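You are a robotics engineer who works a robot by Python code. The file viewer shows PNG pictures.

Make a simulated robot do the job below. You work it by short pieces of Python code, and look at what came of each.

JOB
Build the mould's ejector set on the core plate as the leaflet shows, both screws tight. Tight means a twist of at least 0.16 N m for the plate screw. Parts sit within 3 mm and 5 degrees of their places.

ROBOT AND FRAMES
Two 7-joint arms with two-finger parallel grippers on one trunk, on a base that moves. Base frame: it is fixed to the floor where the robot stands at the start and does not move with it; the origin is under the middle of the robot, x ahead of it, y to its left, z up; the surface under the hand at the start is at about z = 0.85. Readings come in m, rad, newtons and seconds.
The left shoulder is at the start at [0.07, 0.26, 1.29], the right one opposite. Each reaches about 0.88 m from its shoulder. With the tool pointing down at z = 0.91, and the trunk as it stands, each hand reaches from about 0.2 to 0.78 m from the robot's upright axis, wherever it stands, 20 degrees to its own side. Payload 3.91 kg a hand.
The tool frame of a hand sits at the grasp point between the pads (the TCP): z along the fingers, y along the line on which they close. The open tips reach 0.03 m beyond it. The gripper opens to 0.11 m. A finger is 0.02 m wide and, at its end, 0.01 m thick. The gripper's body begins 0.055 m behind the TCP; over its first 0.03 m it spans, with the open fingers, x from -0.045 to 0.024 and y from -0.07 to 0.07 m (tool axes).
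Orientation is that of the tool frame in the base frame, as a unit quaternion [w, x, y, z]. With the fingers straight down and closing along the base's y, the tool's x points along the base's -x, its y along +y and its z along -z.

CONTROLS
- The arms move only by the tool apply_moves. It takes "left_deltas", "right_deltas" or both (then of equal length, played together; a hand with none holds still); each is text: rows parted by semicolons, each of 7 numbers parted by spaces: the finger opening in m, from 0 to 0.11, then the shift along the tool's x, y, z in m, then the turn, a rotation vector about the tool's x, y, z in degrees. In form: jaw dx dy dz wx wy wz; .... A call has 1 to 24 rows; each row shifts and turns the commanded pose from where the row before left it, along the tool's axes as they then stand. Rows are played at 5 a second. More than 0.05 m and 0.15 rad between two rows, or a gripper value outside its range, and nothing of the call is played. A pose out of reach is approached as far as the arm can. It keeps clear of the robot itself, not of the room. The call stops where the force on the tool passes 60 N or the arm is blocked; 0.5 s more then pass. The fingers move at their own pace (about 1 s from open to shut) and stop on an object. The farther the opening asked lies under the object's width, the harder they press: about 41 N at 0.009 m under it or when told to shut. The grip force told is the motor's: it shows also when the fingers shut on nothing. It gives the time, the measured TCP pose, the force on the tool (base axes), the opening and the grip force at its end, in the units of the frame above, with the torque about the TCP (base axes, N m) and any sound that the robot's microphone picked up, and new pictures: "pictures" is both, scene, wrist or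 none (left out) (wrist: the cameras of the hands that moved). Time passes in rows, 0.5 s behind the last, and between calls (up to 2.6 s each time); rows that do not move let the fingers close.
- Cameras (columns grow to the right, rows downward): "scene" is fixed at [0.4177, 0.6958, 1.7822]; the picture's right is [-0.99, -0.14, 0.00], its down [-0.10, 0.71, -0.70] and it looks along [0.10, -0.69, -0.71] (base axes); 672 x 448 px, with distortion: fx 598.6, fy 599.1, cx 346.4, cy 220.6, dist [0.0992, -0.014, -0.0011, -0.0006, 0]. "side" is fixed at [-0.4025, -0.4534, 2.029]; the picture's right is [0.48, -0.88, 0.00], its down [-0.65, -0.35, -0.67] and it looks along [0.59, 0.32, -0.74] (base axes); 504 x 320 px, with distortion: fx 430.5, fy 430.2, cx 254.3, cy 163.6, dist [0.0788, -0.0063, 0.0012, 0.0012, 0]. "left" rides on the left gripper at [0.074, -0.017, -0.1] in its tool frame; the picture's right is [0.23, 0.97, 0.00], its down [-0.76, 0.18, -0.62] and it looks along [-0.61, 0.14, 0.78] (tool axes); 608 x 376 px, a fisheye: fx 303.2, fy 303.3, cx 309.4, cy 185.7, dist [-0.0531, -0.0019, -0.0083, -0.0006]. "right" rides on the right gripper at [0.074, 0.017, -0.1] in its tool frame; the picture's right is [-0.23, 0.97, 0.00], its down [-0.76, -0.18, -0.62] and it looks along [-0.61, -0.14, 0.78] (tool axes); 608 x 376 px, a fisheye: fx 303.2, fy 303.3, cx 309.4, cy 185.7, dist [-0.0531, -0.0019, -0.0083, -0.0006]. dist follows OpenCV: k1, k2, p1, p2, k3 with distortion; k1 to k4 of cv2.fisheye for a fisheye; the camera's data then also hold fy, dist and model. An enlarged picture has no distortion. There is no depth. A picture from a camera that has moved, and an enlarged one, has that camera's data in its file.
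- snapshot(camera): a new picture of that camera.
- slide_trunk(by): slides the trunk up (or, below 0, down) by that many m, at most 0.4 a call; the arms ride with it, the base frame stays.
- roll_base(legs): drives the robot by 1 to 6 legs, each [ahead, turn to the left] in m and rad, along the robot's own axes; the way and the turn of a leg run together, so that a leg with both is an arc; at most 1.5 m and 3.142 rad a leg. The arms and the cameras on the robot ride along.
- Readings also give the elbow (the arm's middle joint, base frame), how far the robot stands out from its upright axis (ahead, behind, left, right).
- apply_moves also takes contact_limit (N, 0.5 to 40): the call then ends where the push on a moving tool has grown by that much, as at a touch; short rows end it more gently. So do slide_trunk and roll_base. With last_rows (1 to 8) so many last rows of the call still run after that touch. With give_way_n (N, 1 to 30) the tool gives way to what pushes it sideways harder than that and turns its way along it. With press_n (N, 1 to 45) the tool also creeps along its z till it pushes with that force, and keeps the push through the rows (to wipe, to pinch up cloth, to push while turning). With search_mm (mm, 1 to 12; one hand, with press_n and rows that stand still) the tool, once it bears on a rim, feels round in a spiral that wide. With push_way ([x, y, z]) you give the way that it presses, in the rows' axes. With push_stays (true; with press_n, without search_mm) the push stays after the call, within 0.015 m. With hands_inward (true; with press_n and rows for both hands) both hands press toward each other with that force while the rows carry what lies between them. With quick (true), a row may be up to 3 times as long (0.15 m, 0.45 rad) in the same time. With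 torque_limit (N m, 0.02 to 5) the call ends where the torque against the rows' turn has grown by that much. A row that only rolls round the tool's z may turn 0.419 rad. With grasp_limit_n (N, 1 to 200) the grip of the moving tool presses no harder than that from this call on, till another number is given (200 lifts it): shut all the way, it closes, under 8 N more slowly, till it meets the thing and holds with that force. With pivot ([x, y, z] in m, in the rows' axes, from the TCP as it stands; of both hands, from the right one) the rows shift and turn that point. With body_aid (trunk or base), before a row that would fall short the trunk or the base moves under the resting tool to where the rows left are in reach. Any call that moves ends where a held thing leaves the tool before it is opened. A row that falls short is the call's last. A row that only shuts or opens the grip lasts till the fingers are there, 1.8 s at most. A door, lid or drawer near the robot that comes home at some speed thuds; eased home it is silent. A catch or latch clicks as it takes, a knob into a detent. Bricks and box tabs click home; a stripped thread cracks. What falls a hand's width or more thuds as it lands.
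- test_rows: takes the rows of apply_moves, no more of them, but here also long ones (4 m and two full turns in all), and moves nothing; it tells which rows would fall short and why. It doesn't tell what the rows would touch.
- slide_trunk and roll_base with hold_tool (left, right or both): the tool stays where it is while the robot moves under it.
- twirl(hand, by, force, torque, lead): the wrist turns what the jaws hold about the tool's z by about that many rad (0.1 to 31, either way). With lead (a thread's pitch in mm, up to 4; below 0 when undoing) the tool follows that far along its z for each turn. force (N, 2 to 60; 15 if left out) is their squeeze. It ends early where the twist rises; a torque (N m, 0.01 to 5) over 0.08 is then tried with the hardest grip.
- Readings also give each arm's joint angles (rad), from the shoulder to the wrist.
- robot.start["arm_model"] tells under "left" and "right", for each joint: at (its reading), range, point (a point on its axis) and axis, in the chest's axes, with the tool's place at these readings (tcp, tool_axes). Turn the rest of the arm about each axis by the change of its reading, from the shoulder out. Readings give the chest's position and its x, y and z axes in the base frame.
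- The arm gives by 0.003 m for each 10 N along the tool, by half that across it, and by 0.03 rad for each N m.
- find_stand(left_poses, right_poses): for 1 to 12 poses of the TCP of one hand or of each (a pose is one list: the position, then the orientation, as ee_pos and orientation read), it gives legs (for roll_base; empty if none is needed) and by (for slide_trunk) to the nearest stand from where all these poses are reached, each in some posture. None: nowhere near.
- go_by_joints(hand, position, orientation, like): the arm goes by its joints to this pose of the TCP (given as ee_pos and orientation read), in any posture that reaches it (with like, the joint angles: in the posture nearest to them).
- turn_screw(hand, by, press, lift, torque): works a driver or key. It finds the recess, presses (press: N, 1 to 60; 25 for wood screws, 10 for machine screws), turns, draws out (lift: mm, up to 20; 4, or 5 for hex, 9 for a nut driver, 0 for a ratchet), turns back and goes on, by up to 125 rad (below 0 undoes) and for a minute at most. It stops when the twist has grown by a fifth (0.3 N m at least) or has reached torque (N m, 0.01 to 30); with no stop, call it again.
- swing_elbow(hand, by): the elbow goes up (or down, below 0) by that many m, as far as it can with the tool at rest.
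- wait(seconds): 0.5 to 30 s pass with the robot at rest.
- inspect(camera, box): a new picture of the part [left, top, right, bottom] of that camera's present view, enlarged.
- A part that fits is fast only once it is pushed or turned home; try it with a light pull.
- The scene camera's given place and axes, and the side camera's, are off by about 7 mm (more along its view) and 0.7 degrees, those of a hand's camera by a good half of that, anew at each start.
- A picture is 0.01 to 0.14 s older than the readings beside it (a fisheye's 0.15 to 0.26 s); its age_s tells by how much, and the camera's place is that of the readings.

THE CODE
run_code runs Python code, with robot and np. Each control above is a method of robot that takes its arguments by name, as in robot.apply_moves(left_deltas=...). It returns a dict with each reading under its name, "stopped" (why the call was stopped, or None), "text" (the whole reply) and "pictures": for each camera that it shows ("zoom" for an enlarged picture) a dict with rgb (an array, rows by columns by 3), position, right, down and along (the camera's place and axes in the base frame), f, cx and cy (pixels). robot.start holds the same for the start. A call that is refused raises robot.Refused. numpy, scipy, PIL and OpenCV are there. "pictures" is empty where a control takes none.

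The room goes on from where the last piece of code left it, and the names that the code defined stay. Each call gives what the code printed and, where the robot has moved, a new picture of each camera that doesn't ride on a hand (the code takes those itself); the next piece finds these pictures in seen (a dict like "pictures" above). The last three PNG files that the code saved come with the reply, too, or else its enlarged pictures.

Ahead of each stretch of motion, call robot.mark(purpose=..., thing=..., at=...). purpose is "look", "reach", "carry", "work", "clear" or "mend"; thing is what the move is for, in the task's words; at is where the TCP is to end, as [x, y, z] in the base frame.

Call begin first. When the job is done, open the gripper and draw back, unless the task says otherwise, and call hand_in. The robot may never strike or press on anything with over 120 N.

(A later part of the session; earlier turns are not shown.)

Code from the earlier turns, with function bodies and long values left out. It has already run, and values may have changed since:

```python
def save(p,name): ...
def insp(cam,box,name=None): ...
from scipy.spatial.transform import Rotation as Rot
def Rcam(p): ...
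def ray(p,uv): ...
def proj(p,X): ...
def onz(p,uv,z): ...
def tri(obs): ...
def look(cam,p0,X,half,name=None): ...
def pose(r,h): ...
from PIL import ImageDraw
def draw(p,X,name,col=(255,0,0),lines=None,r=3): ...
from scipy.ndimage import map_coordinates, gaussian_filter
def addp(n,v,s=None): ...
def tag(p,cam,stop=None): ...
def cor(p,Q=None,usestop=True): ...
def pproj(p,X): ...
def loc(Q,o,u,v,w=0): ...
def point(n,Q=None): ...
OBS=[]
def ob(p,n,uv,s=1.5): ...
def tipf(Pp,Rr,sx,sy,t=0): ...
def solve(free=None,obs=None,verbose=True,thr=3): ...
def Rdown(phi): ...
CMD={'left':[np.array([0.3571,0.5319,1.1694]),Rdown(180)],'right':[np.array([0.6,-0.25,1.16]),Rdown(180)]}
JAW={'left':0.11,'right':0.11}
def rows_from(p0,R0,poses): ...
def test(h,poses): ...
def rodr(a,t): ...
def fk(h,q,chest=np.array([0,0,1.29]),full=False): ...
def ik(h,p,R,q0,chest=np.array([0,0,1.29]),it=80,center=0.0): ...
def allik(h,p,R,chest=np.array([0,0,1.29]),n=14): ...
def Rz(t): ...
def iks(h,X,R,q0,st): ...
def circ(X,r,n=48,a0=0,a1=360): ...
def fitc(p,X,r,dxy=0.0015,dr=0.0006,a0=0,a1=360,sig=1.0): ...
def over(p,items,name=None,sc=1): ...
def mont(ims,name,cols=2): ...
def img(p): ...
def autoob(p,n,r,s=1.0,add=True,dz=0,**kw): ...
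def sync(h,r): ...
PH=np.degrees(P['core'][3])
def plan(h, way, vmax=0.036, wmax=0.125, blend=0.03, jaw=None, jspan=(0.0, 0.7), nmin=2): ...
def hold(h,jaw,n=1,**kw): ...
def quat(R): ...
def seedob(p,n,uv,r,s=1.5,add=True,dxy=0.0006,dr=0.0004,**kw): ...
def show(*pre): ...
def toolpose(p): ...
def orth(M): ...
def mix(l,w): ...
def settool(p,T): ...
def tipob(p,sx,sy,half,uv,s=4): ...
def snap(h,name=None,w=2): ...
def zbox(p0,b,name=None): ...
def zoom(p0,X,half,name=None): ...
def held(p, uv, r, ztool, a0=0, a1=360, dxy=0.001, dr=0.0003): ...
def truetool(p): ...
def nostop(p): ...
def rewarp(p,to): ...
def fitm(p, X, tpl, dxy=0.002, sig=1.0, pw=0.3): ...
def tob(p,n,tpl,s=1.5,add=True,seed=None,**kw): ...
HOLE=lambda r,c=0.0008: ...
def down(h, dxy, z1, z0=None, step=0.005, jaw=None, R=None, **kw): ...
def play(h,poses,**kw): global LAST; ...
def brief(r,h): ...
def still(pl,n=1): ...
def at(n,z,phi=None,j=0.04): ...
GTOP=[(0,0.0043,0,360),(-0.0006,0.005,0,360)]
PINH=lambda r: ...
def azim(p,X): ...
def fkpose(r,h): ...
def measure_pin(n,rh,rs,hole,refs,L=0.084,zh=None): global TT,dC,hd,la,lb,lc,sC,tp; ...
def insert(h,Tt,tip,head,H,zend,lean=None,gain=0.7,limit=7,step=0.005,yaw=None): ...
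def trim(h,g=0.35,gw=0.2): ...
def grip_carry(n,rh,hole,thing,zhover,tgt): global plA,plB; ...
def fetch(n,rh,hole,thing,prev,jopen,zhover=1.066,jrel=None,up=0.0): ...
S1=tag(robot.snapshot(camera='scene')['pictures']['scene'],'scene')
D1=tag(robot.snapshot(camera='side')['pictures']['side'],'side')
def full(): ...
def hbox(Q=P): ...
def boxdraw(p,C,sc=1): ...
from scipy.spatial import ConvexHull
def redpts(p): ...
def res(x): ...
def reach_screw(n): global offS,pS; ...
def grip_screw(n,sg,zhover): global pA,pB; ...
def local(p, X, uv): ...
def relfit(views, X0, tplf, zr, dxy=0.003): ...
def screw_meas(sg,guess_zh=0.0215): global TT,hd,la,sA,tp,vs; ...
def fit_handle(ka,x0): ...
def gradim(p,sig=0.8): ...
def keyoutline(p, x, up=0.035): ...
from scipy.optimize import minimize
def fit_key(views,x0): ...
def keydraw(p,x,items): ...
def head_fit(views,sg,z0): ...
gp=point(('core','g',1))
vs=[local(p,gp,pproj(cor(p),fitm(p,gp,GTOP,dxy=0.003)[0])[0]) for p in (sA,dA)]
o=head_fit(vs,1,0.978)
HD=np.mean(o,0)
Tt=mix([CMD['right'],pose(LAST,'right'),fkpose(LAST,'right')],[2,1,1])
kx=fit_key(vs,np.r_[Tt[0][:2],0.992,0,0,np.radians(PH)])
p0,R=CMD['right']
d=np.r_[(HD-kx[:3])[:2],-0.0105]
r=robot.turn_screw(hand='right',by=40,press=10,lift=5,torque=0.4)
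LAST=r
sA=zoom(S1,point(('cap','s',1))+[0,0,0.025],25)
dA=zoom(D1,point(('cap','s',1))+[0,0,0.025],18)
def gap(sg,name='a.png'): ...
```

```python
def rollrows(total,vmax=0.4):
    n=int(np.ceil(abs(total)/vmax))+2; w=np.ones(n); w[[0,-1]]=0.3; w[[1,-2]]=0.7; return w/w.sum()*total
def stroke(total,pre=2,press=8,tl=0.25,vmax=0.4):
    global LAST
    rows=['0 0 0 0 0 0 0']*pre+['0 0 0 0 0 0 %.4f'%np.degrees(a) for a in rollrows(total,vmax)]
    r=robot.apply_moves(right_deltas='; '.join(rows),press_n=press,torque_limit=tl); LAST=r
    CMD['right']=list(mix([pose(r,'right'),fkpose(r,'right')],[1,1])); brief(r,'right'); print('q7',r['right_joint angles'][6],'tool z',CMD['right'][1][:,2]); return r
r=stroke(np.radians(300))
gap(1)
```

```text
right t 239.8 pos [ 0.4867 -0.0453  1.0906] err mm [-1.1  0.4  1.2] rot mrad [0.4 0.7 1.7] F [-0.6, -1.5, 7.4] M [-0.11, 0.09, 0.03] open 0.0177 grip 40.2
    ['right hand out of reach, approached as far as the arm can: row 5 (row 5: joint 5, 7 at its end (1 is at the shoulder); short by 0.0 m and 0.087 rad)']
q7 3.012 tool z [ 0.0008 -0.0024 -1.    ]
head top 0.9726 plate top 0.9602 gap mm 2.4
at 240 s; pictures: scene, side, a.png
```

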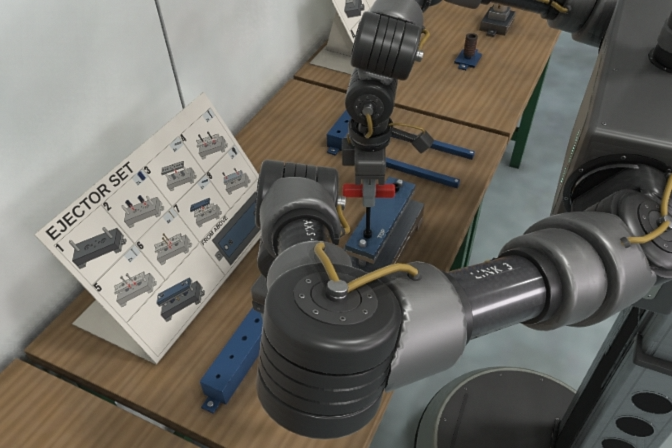

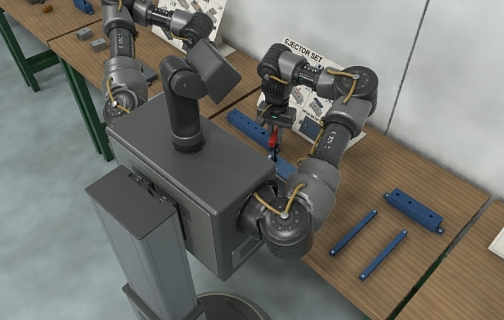

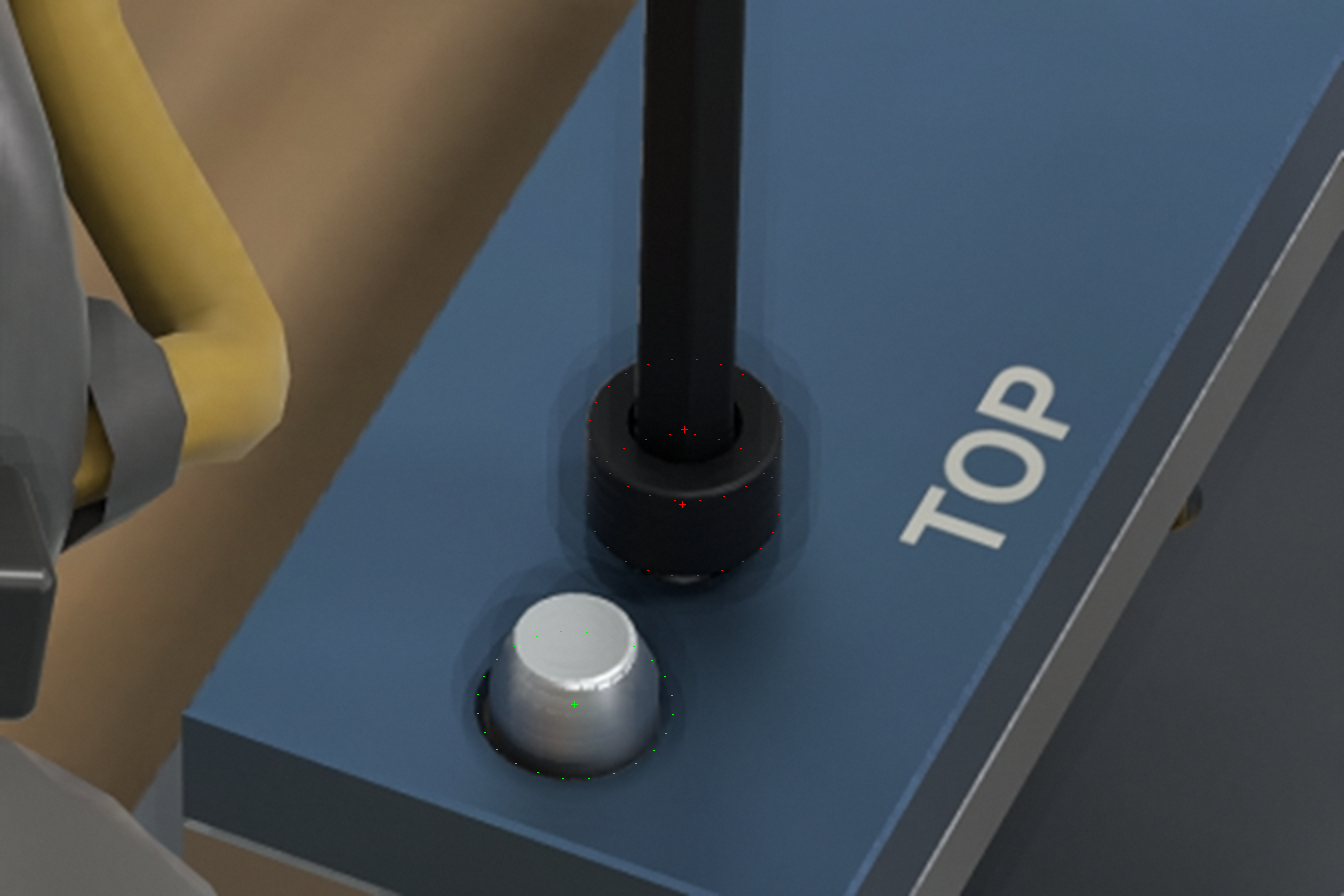

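```python
def windback(total,lift=0.0085,dropto=0.0):
    rows=['0 0 0 %.5f 0 0 0'%(-lift*0.6),'0 0 0 %.5f 0 0 0'%(-lift*0.4)]+['0 0 0 0 0 0 %.4f'%np.degrees(-a) for a in rollrows(total,0.41)]
    global LAST
    r=robot.apply_moves(right_deltas='; '.join(rows)); LAST=r
    CMD['right']=list(mix([pose(r,'right'),fkpose(r,'right')],[1,1])); brief(r,'right'); print('q7',r['right_joint angles'][6],'tool z',CMD['right'][1][:,2]); return r
r=windback(np.radians(310))
s=zoom(S1,point(('cap','s',1))+[0,0,0.012],20,'b.png')
print(robot.test_rows(right_deltas='0 0 0 0.006 0 0 0; 0 0 0 0 0 0 150; 0 0 0 0 0 0 150')['text'])
```

```text
right t 243.8 pos [ 0.4871 -0.0474  1.0944] err mm [ 0.5 -0.2  0. ] rot mrad [ 0.4 -0.4 -0.9] F [0.5, 0.8, -2.4] M [0.13, -0.09, 0.0] open 0.0177 grip 40.6
q7 -2.182 tool z [ 0.007   0.0074 -0.9999]
every row is in reach
at 244 s; pictures: scene, side, b.png
```

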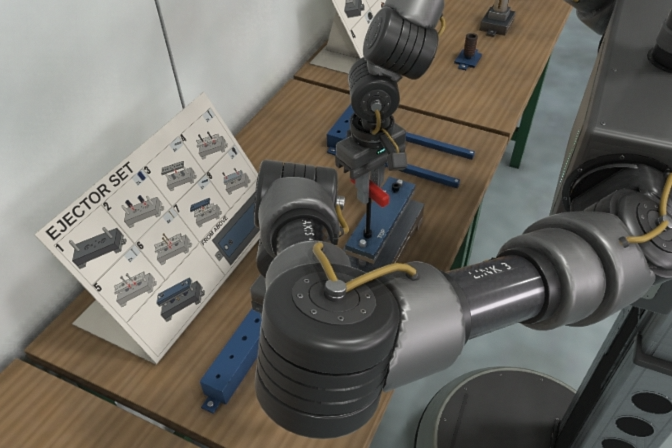

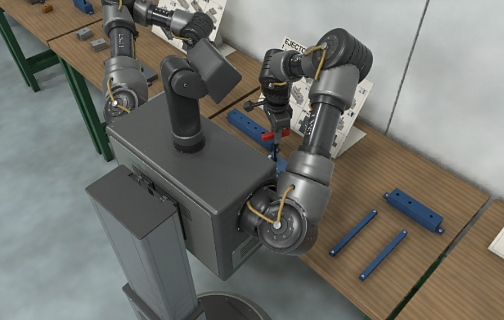

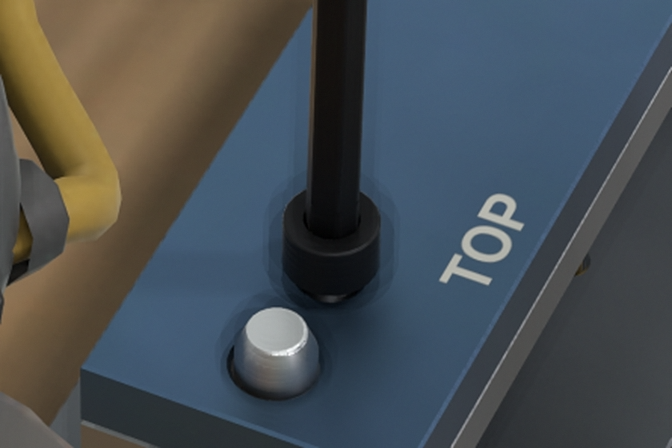

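```python
gap(1)
print(LAST['right_joint angles'],LAST['chest position'],LAST['right_elbow'])
dA=zoom(D1,point(('cap','s',1))+[0,0,0.015],12,'b.png')
```

```text
head top 0.9734 plate top 0.9602 gap mm 3.2
[2.18, -0.234, -2.084, 1.758, -0.808, 0.459, -2.182] [0.0587, -0.007, 1.2873] [0.3845, -0.2417, 1.4817]
at 244 s; pictures: a.png, b.png
```

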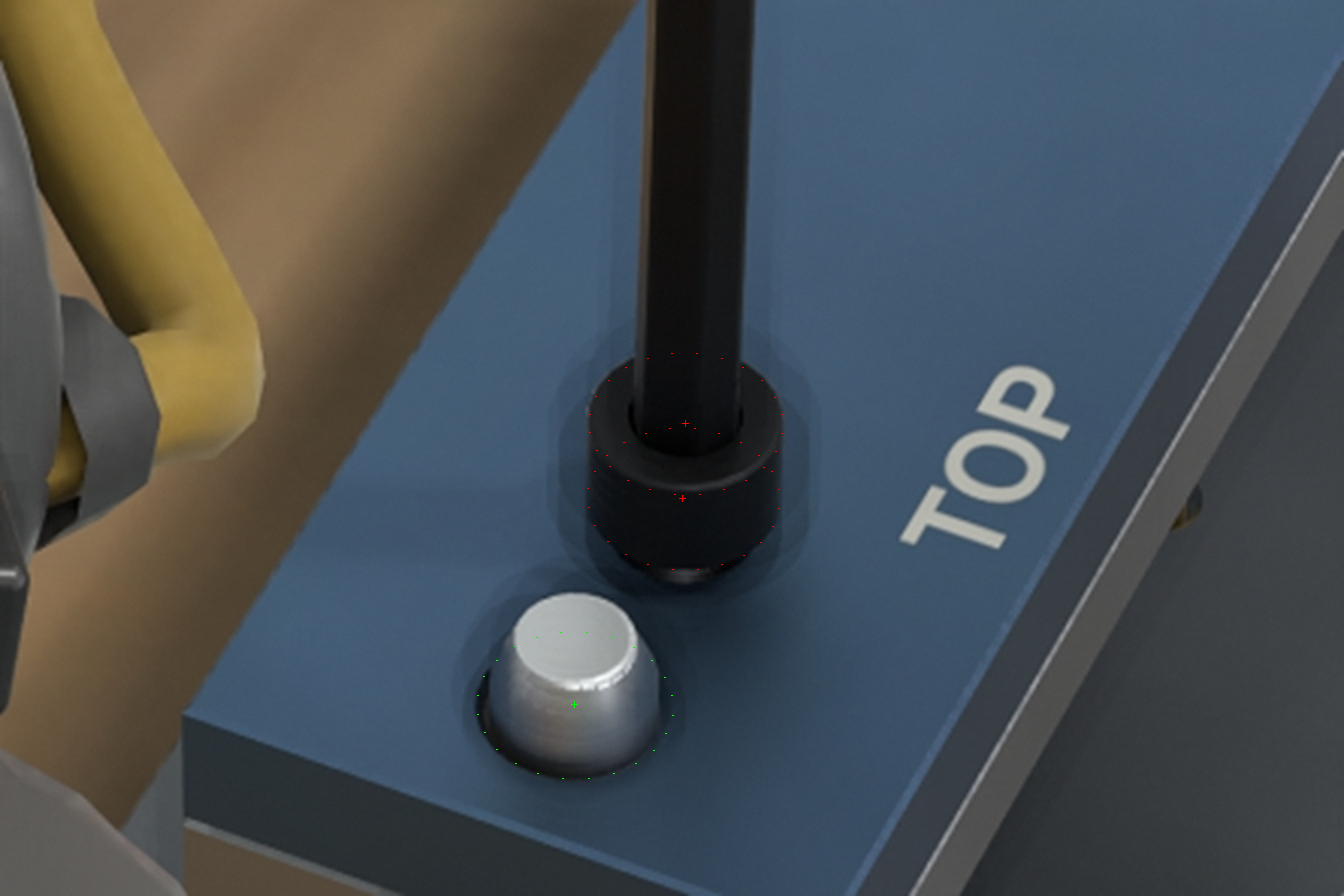

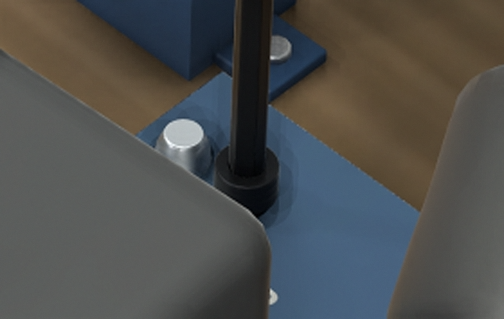

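```python
robot.mark(purpose='mend',thing='plate screw',at=[0.4871,-0.046,1.089])
r=stroke(np.radians(290),pre=1)
gap(1)
```

```text
right t 247.9 pos [ 0.4871 -0.0472  1.0882] err mm [-0.3 -0.  -0.3] rot mrad [ 1.6  0.6 -0.7] F [0.5, 2.1, 4.5] M [0.19, -0.12, -0.02] open 0.0177 grip 40.6
q7 2.679 tool z [ 0.0032  0.0051 -1.    ]
head top 0.9722 plate top 0.96 gap mm 2.2
at 248 s; pictures: scene, side, a.png
```

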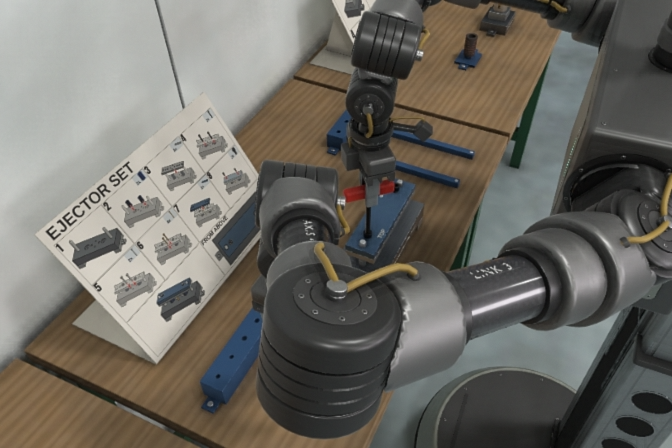

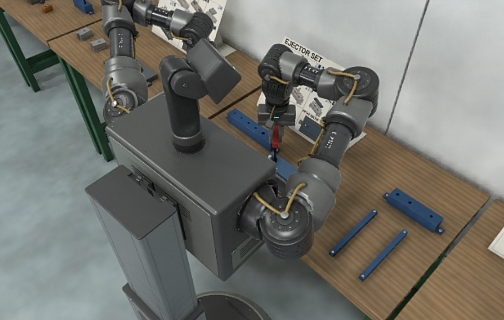

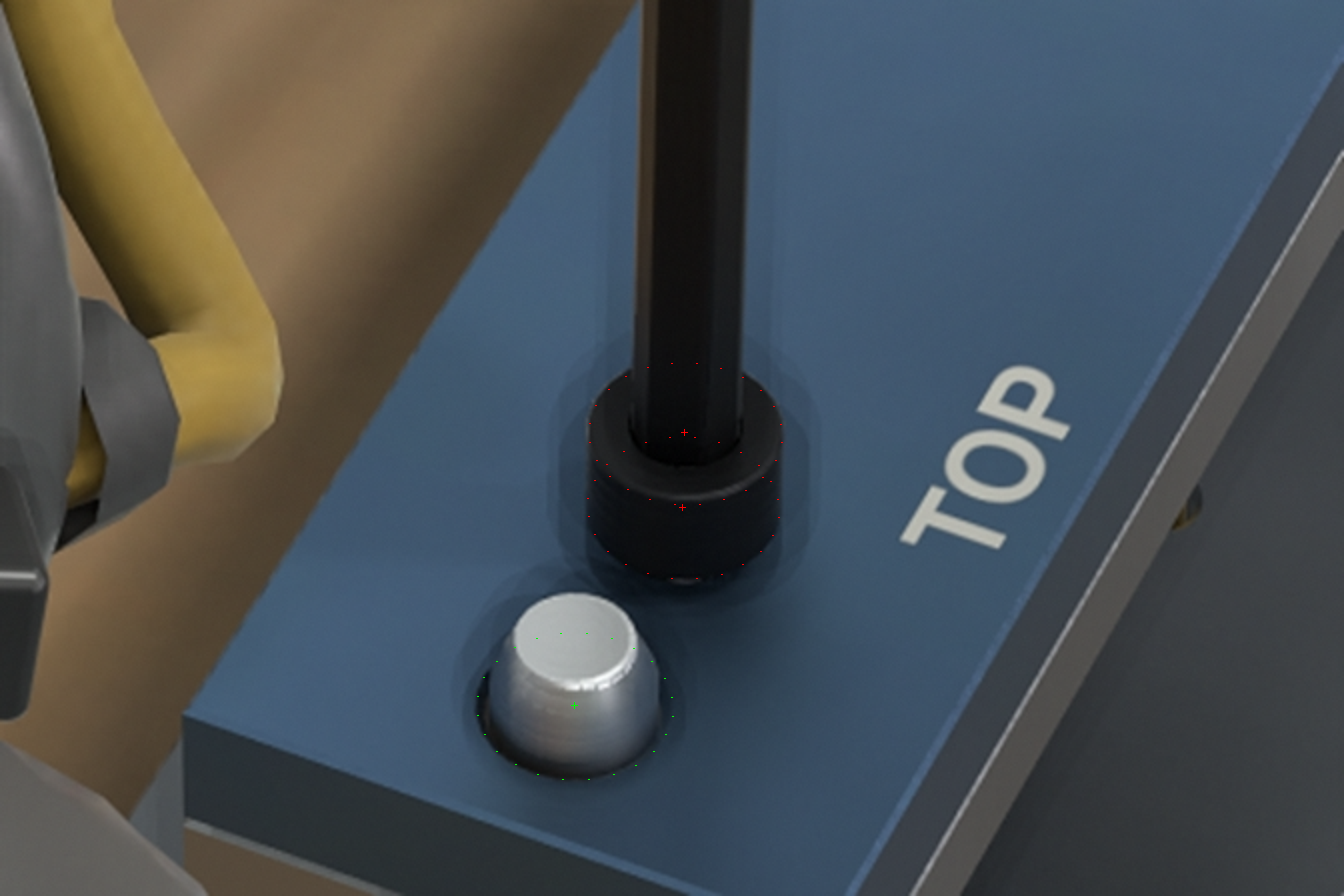

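```python
def windback(total,lift=0.0125,shift=(0,0)):
    global LAST
    R=CMD['right'][1]; s=R.T@np.r_[shift,0]
    rows=['0 0 0 %.5f 0 0 0'%(-lift*0.65),'0 %.5f %.5f %.5f 0 0 0'%(s[0],s[1],-lift*0.35),'0 0 0 0 0 0 0']+['0 0 0 0 0 0 %.4f'%np.degrees(-a) for a in rollrows(total,0.41)]
    r=robot.apply_moves(right_deltas='; '.join(rows)); LAST=r
    CMD['right']=list(mix([pose(r,'right'),fkpose(r,'right')],[1,1])); brief(r,'right'); print('q7',r['right_joint angles'][6],'tool z',CMD['right'][1][:,2]); return r
def keylook(sg,z0,name='a.png'):
    global HD,kx
    gp=point(('core','g',sg)); vs=[]
    for p in (zoom(S1,point(('cap','s',sg))+[0,0,0.02],25),zoom(D1,point(('cap','s',sg))+[0,0,0.02],18)):
        vs.append(local(p,gp,pproj(cor(p),fitm(p,gp,GTOP,dxy=0.003)[0])[0]))
    HD=np.r_[point(('cap','s',sg))[:2]-[0.0003,0],z0]; Tt=CMD['right']; t0=Tt[0]+Tt[1]@[0,0,0.1217]
    kx=fit_key(vs,np.r_[t0,0,0,np.arctan2(Tt[1][1,0],Tt[1][0,0])+0.4]); print('tip',kx,'head-tip',(HD-kx[:3])*1000)
    mont([keydraw(v,kx,[(HD,0.008)]).resize((v['rgb'].shape[1]*4//3,v['rgb'].shape[0]*4//3)) for v in vs],name)
robot.mark(purpose='work',thing='plate screw',at=[0.4871,-0.046,1.087])
r=windback(np.radians(305),shift=(0.0002,0.0006))
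keylook(1,0.9722)
```

```text
right t 251.9 pos [ 0.4881 -0.0459  1.0971] err mm [ 0.1 -0.4  0. ] rot mrad [-1.1 -1.3 -1. ] F [0.2, 0.3, -0.9] M [0.0, -0.04, -0.02] open 0.0177 grip 40.6
q7 -2.436 tool z [ 0.0001 -0.0013 -1.    ]
tip [ 0.4875 -0.0457  0.9721  0.0063  0.0233  2.9118] head-tip [-0.2407 -0.1066  0.1329]
at 252 s; pictures: scene, side, a.png
```

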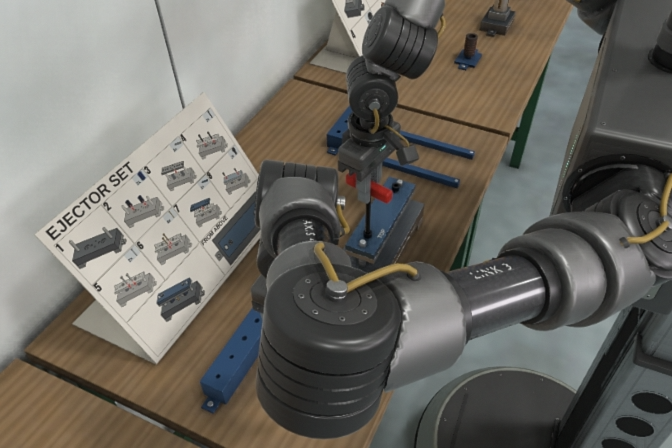

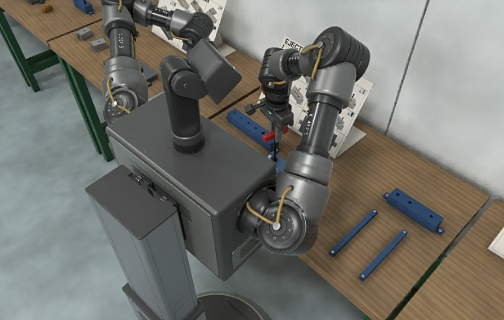

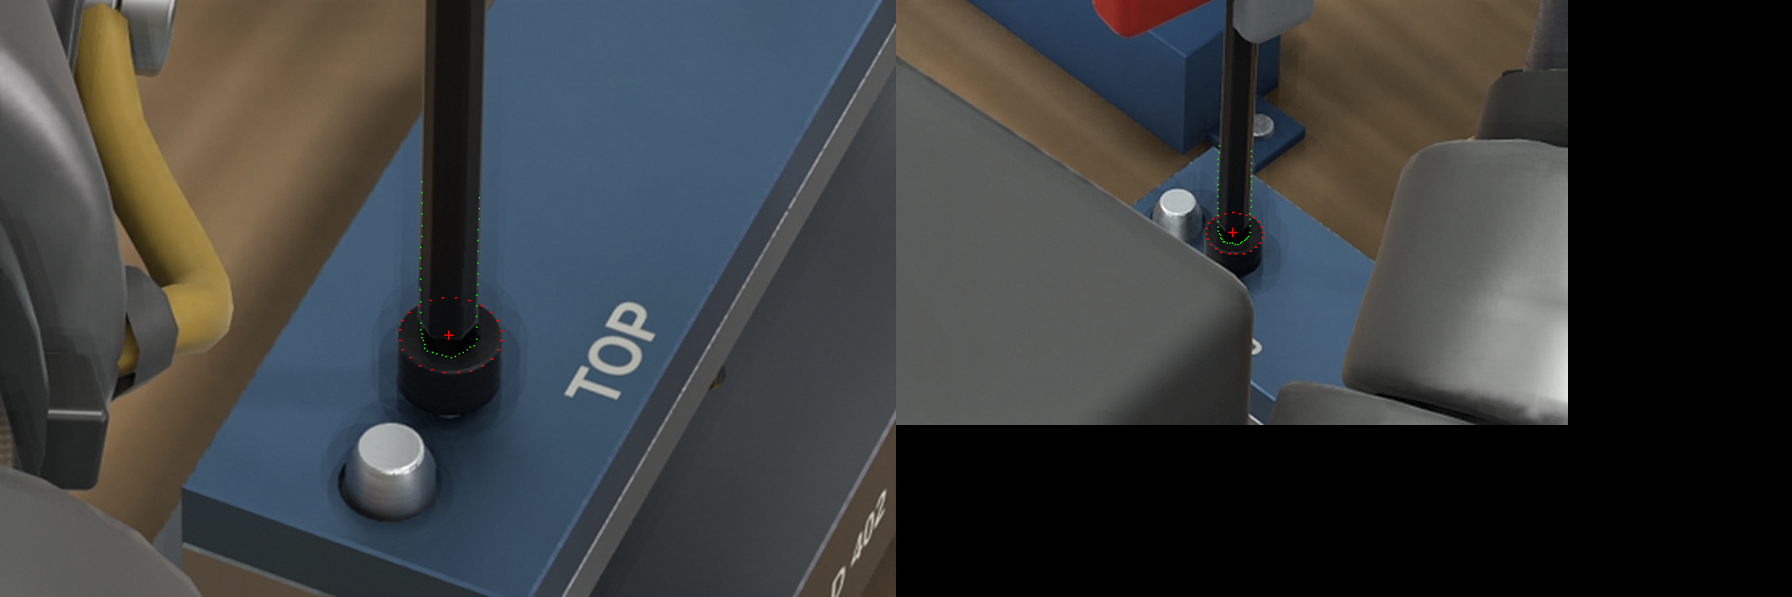

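```python
r=stroke(np.radians(305),pre=3)
gap(1)
```

```text
right t 256.1 pos [ 0.4875 -0.0455  1.0882] err mm [-0.4  0.1  0.9] rot mrad [-0.6  0.1 -0.1] F [-1.1, -0.3, 7.0] M [-0.07, 0.1, 0.02] open 0.0177 grip 41.3
q7 2.67 tool z [ 0.0025 -0.0009 -1.    ]
head top 0.971 plate top 0.9602 gap mm 0.8
at 256 s; pictures: scene, side, a.png
```

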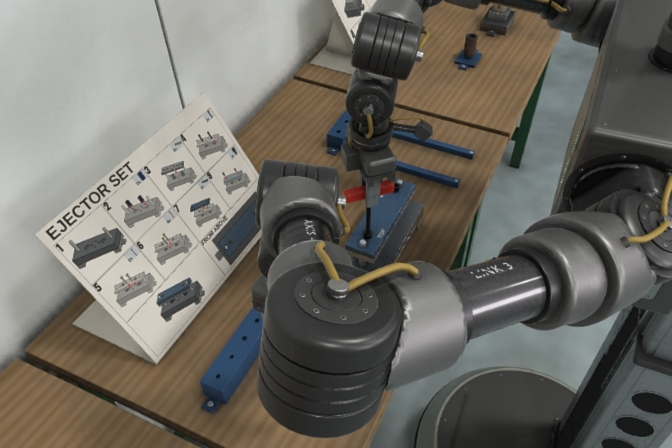

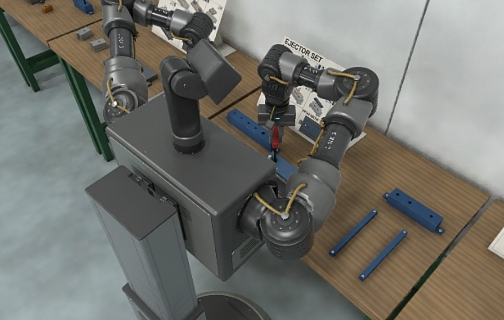

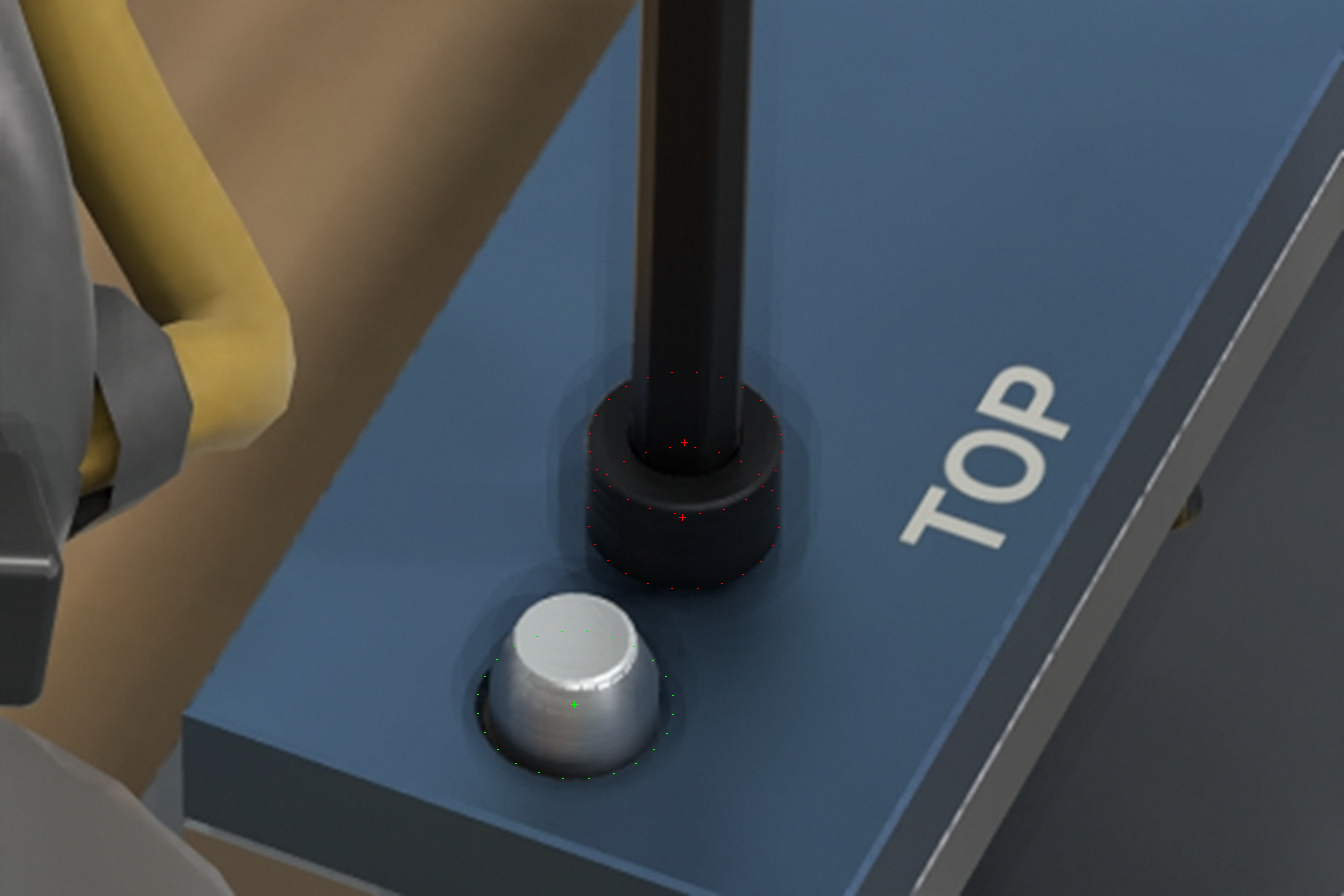

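```python
def turnrows(angles,pre=0,press=8,tl=0.14):
    global LAST
    rows=['0 0 0 0 0 0 0']*pre+['0 0 0 0 0 0 %.4f'%np.degrees(a) for a in angles]; R0=CMD['right'][1]
    r=robot.apply_moves(right_deltas='; '.join(rows),press_n=press,torque_limit=tl); LAST=r
    CMD['right']=list(mix([pose(r,'right'),fkpose(r,'right')],[1,1])); brief(r,'right')
    print('   q7',r['right_joint angles'][6],'turned',round(Rot.from_matrix(R0.T@CMD['right'][1]).as_rotvec()[2],3)); return r
r=windback(np.radians(305))
r=turnrows([0.08,0.15,0.25,0.25,0.25,0.2,0.15,0.1]+[0.07]*13,pre=3)
n=0
while not r['stopped'] and r['right_joint angles'][6]<1.3 and abs(r['right_moment'][2])<0.12 and n<2:
    r=turnrows([0.07]*24); n+=1
gap(1)
```

```text
right t 260.2 pos [ 0.4881 -0.0453  1.0966] err mm [-0.   0.4  0.6] rot mrad [-0.   0.  -0.3] F [0.0, 0.1, -1.1] M [0.0, -0.02, -0.01] open 0.0177 grip 41.2
q7 -2.433 tool z [-0.0039  0.001  -1.    ]
right t 265.4 pos [ 0.4868 -0.0468  1.0874] err mm [-0.7 -0.3  0.6] rot mrad [0.  1.1 0.1] F [0.3, -0.6, 5.5] M [-0.04, 0.07, 0.0] open 0.0177 grip 40.8
   q7 -0.236 turned 2.339
right t 270.6 pos [ 0.4868 -0.0467  1.087 ] err mm [-0.5 -0.1  0.8] rot mrad [-0.2 -0.  -0.4] F [-1.1, -0.1, 5.6] M [-0.09, 0.07, 0.02] open 0.0177 grip 40.4
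   q7 1.375 turned 1.677
head top 0.97 plate top 0.9602 gap mm -0.2
at 271 s; pictures: scene, side, a.png
```

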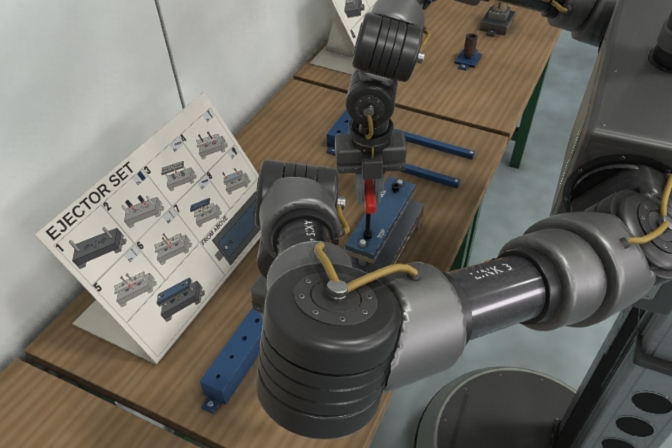

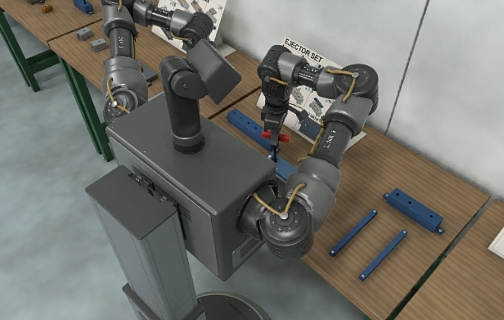

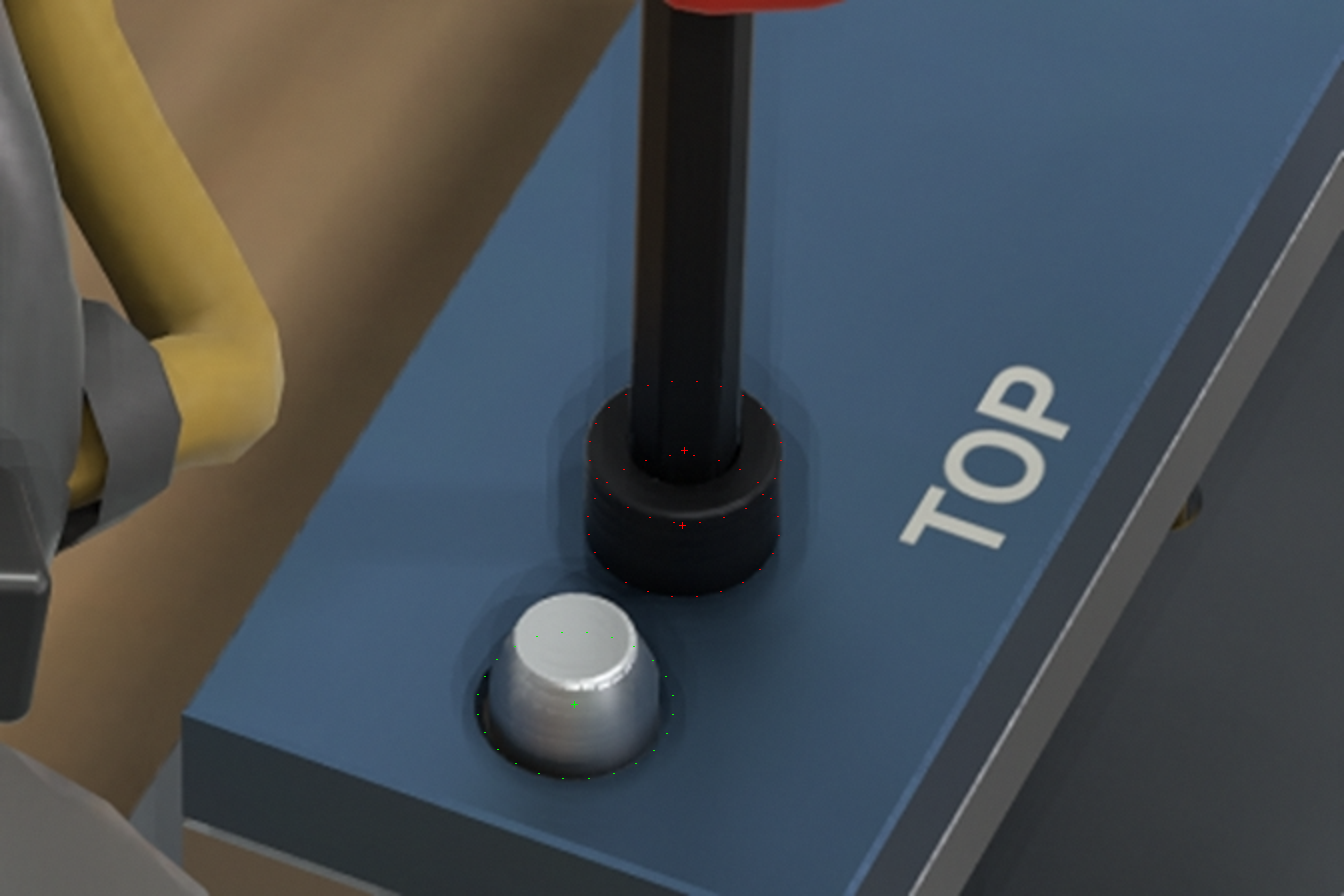

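```python
r=turnrows([0.065]*23)
gap(1)
```

```text
right t 275.6 pos [ 0.4872 -0.0458  1.0858] err mm [-0.2 -0.   0.1] rot mrad [-0.5  1.3 -1.6] F [-1.0, -1.0, 5.9] M [-0.06, 0.07, -0.01] open 0.0177 grip 40.8
   q7 2.857 turned 1.491
head top 0.9696 plate top 0.9602 gap mm -0.6
at 276 s; pictures: scene, side, a.png
```

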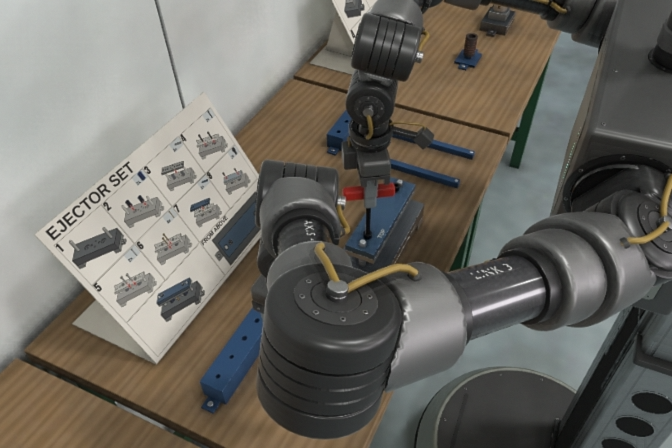

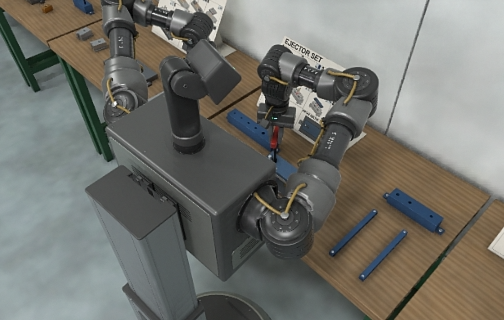

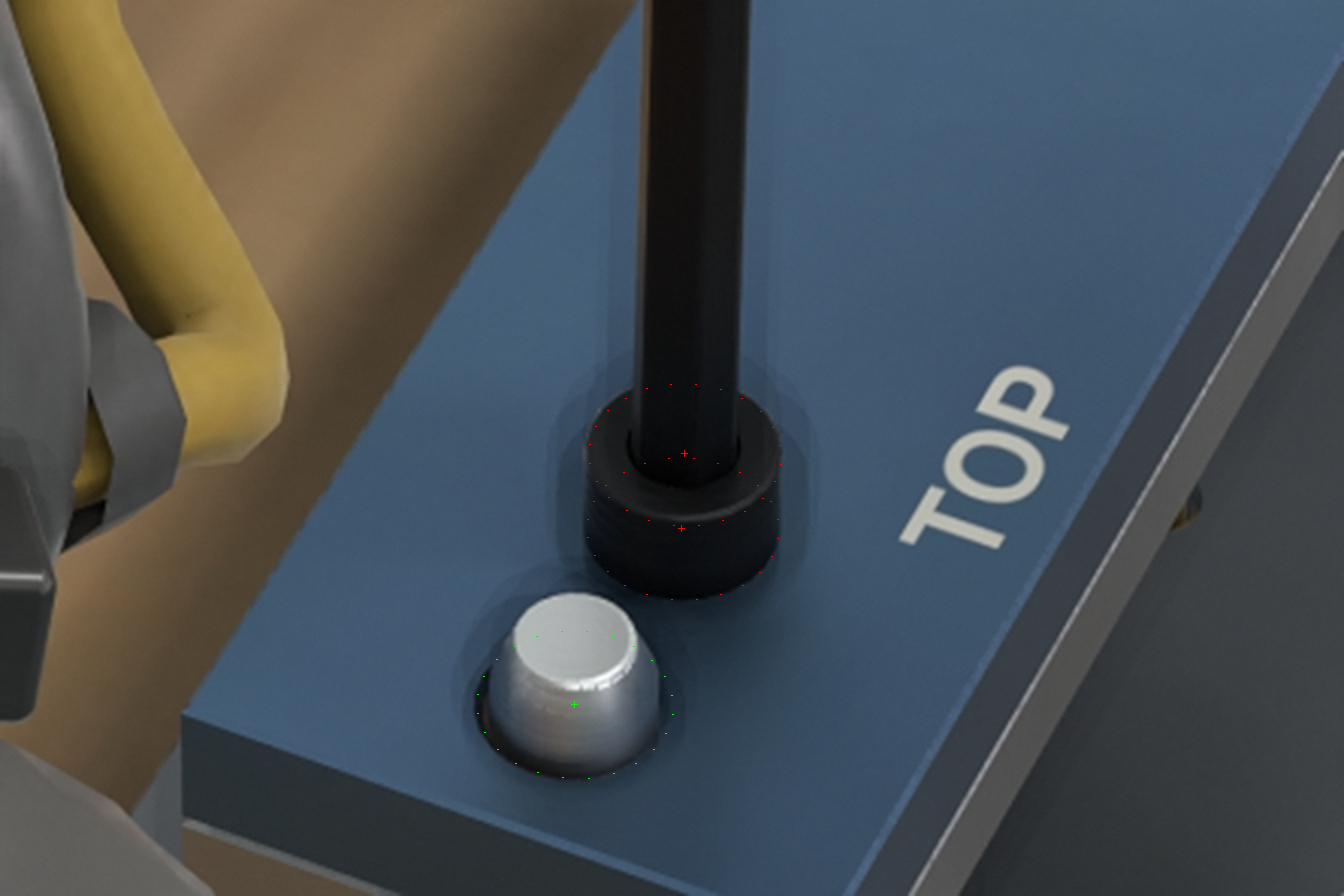

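```python
for p,n,uv,s in OBS:
    if n==('cap','s',1) and p['cam']=='scene':
        gp=point(('core','g',1)); v=local(p,gp,pproj(cor(p),fitm(p,gp,GTOP,dxy=0.002)[0])[0]); X=point(('cap','s',1))-[0.0003,0,0]
        zs=np.arange(0.956,0.964,0.0001); e=[np.linalg.norm(pproj(cor(v),np.r_[X[:2],z])[0]-uv) for z in zs]; print('plate top at the screw',zs[np.argmin(e)],min(e))
        over(v,[(np.r_[X[:2],zs[np.argmin(e)]],0.0061),(gp,0.0043)],'b.png',2)
s=zoom(S1,point(('cap','s',1))+[0,0,0.003],12,'a.png')
```

```text
plate top at the screw 0.9601999999999995 0.7517557810935765
at 276 s; pictures: b.png, a.png
```

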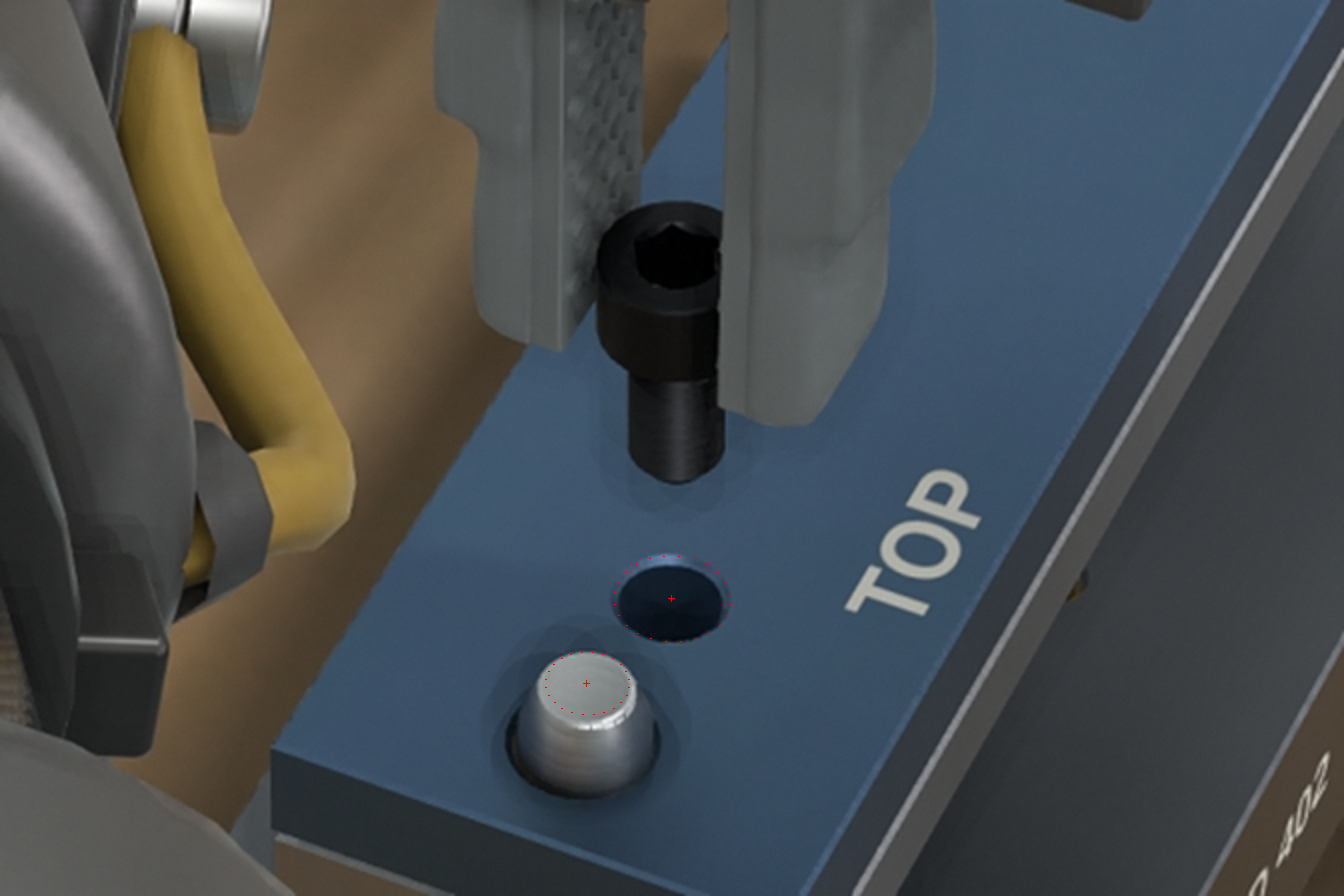

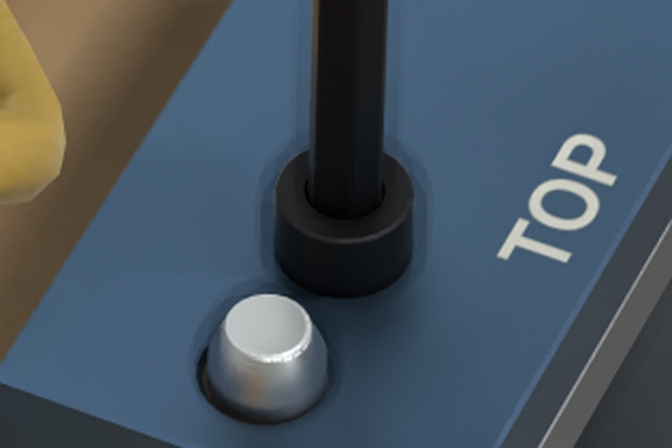

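```python
r=windback(np.radians(245))
r=turnrows([0.07]*21,pre=3)
if not r['stopped'] and abs(r['right_moment'][2])<0.1: r=turnrows([0.07]*24)
gap(1)
```

```text
right t 279.2 pos [ 0.4878 -0.0458  1.0971] err mm [-0.1 -0.   0.6] rot mrad [-0.1  0.3 -1.3] F [0.1, -0.5, -1.5] M [-0.01, -0.01, 0.01] open 0.0177 grip 40.9
q7 -1.196 tool z [-0.001   0.0016 -1.    ]
right t 281.2 pos [ 0.4886 -0.0452  1.0863] err mm [0.2 0.2 0.1] rot mrad [0.9 0.5 1.2] F [-0.7, -0.5, 0.2] M [-0.11, 0.05, 0.01] open 0.0177 grip 41.2
    ['stopped in row 8 (right hand): the torque grew by the amount asked; the commanded pose is now the measured one']
   q7 -0.984 turned 0.23
head top 0.9698 plate top 0.9602 gap mm -0.4
at 281 s; pictures: scene, side, a.png
```

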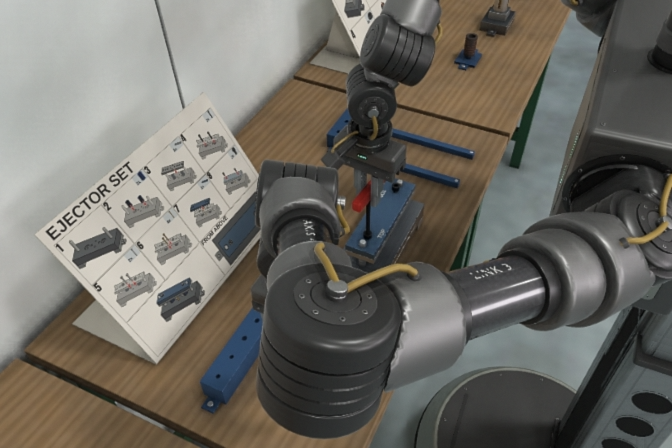

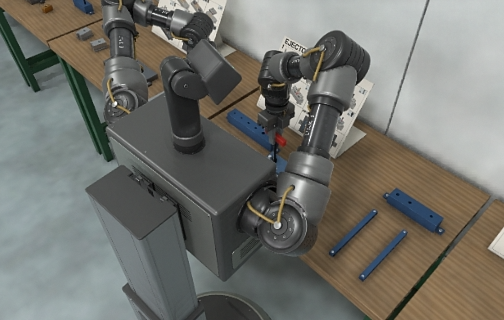

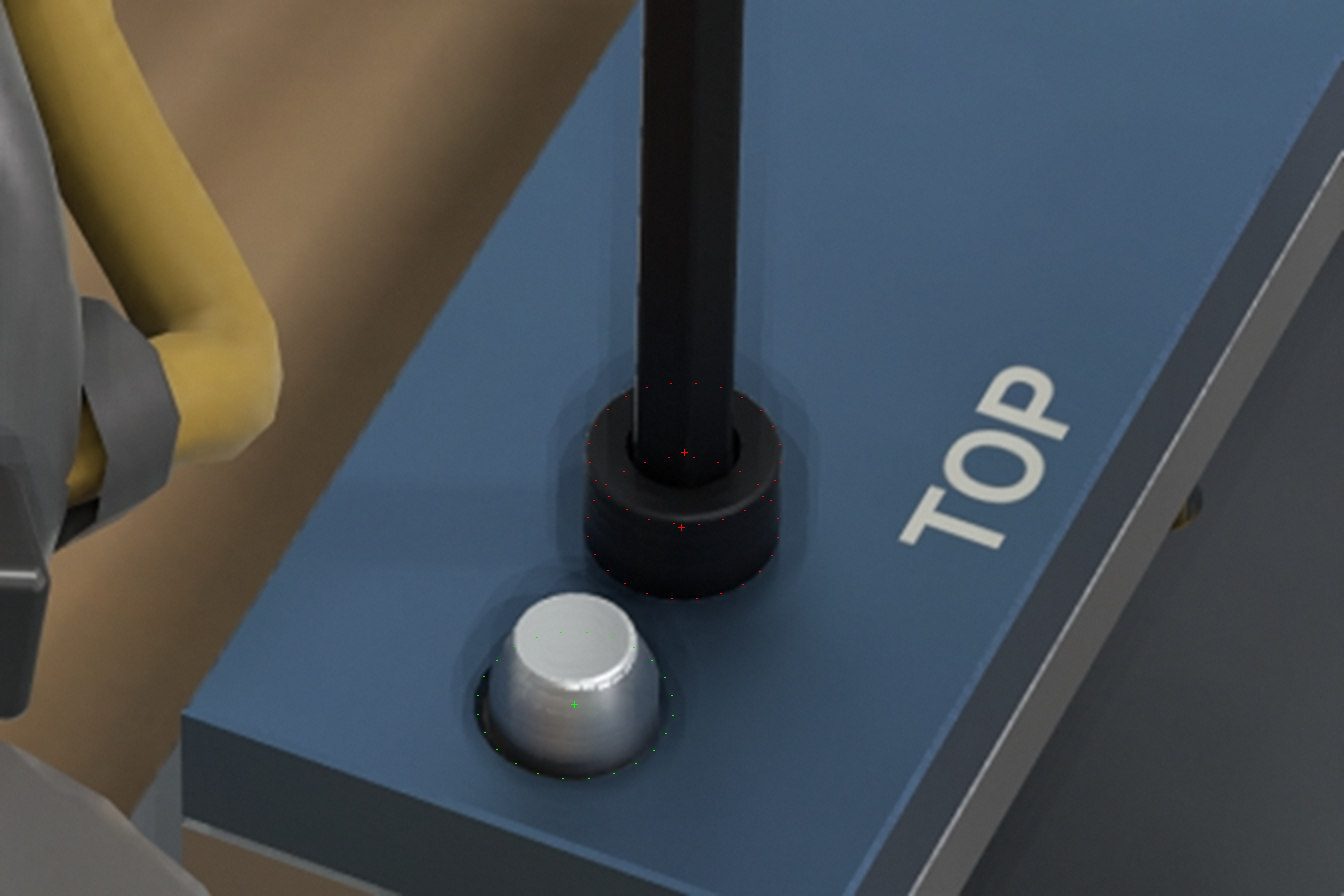

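```python
def tighten(target=0.3,first=0.03):
    a=first; hist=[]
    for i in range(8):
        r=turnrows([a/2,a/2,0],press=6,tl=0.6); m=r['right_moment'][2]; hist.append((a,m))
        if r['stopped'] or m>=target-0.02: break
        dm=m-(hist[-2][1] if len(hist)>1 else 0)
        a=0.04 if dm<0.03 else float(np.clip((target-m)/(dm/a),0.008,0.06))
    return r
r=tighten()
```

```text
right t 282.0 pos [ 0.4889 -0.045   1.0863] err mm [-0.3 -0.3 -0.2] rot mrad [-1.1 -0.5 -0.6] F [-1.4, -0.8, 6.6] M [-0.11, 0.14, 0.0] open 0.0177 grip 41.0
   q7 -0.962 turned 0.03
right t 282.8 pos [ 0.4873 -0.0458  1.0856] err mm [-0.4 -0.1 -0.3] rot mrad [ 0.8  0.3 -0.6] F [-0.3, 0.2, 5.1] M [-0.05, 0.06, 0.25] open 0.0177 grip 40.9
   q7 -0.925 turned 0.035
right t 283.6 pos [ 0.4874 -0.0455  1.0856] err mm [-0.7  0.  -0.5] rot mrad [-0.   1.4  1.3] F [0.1, -1.8, 5.4] M [-0.08, -0.01, 0.32] open 0.0177 grip 40.8
   q7 -0.916 turned 0.009
at 284 s; pictures: scene, side
```

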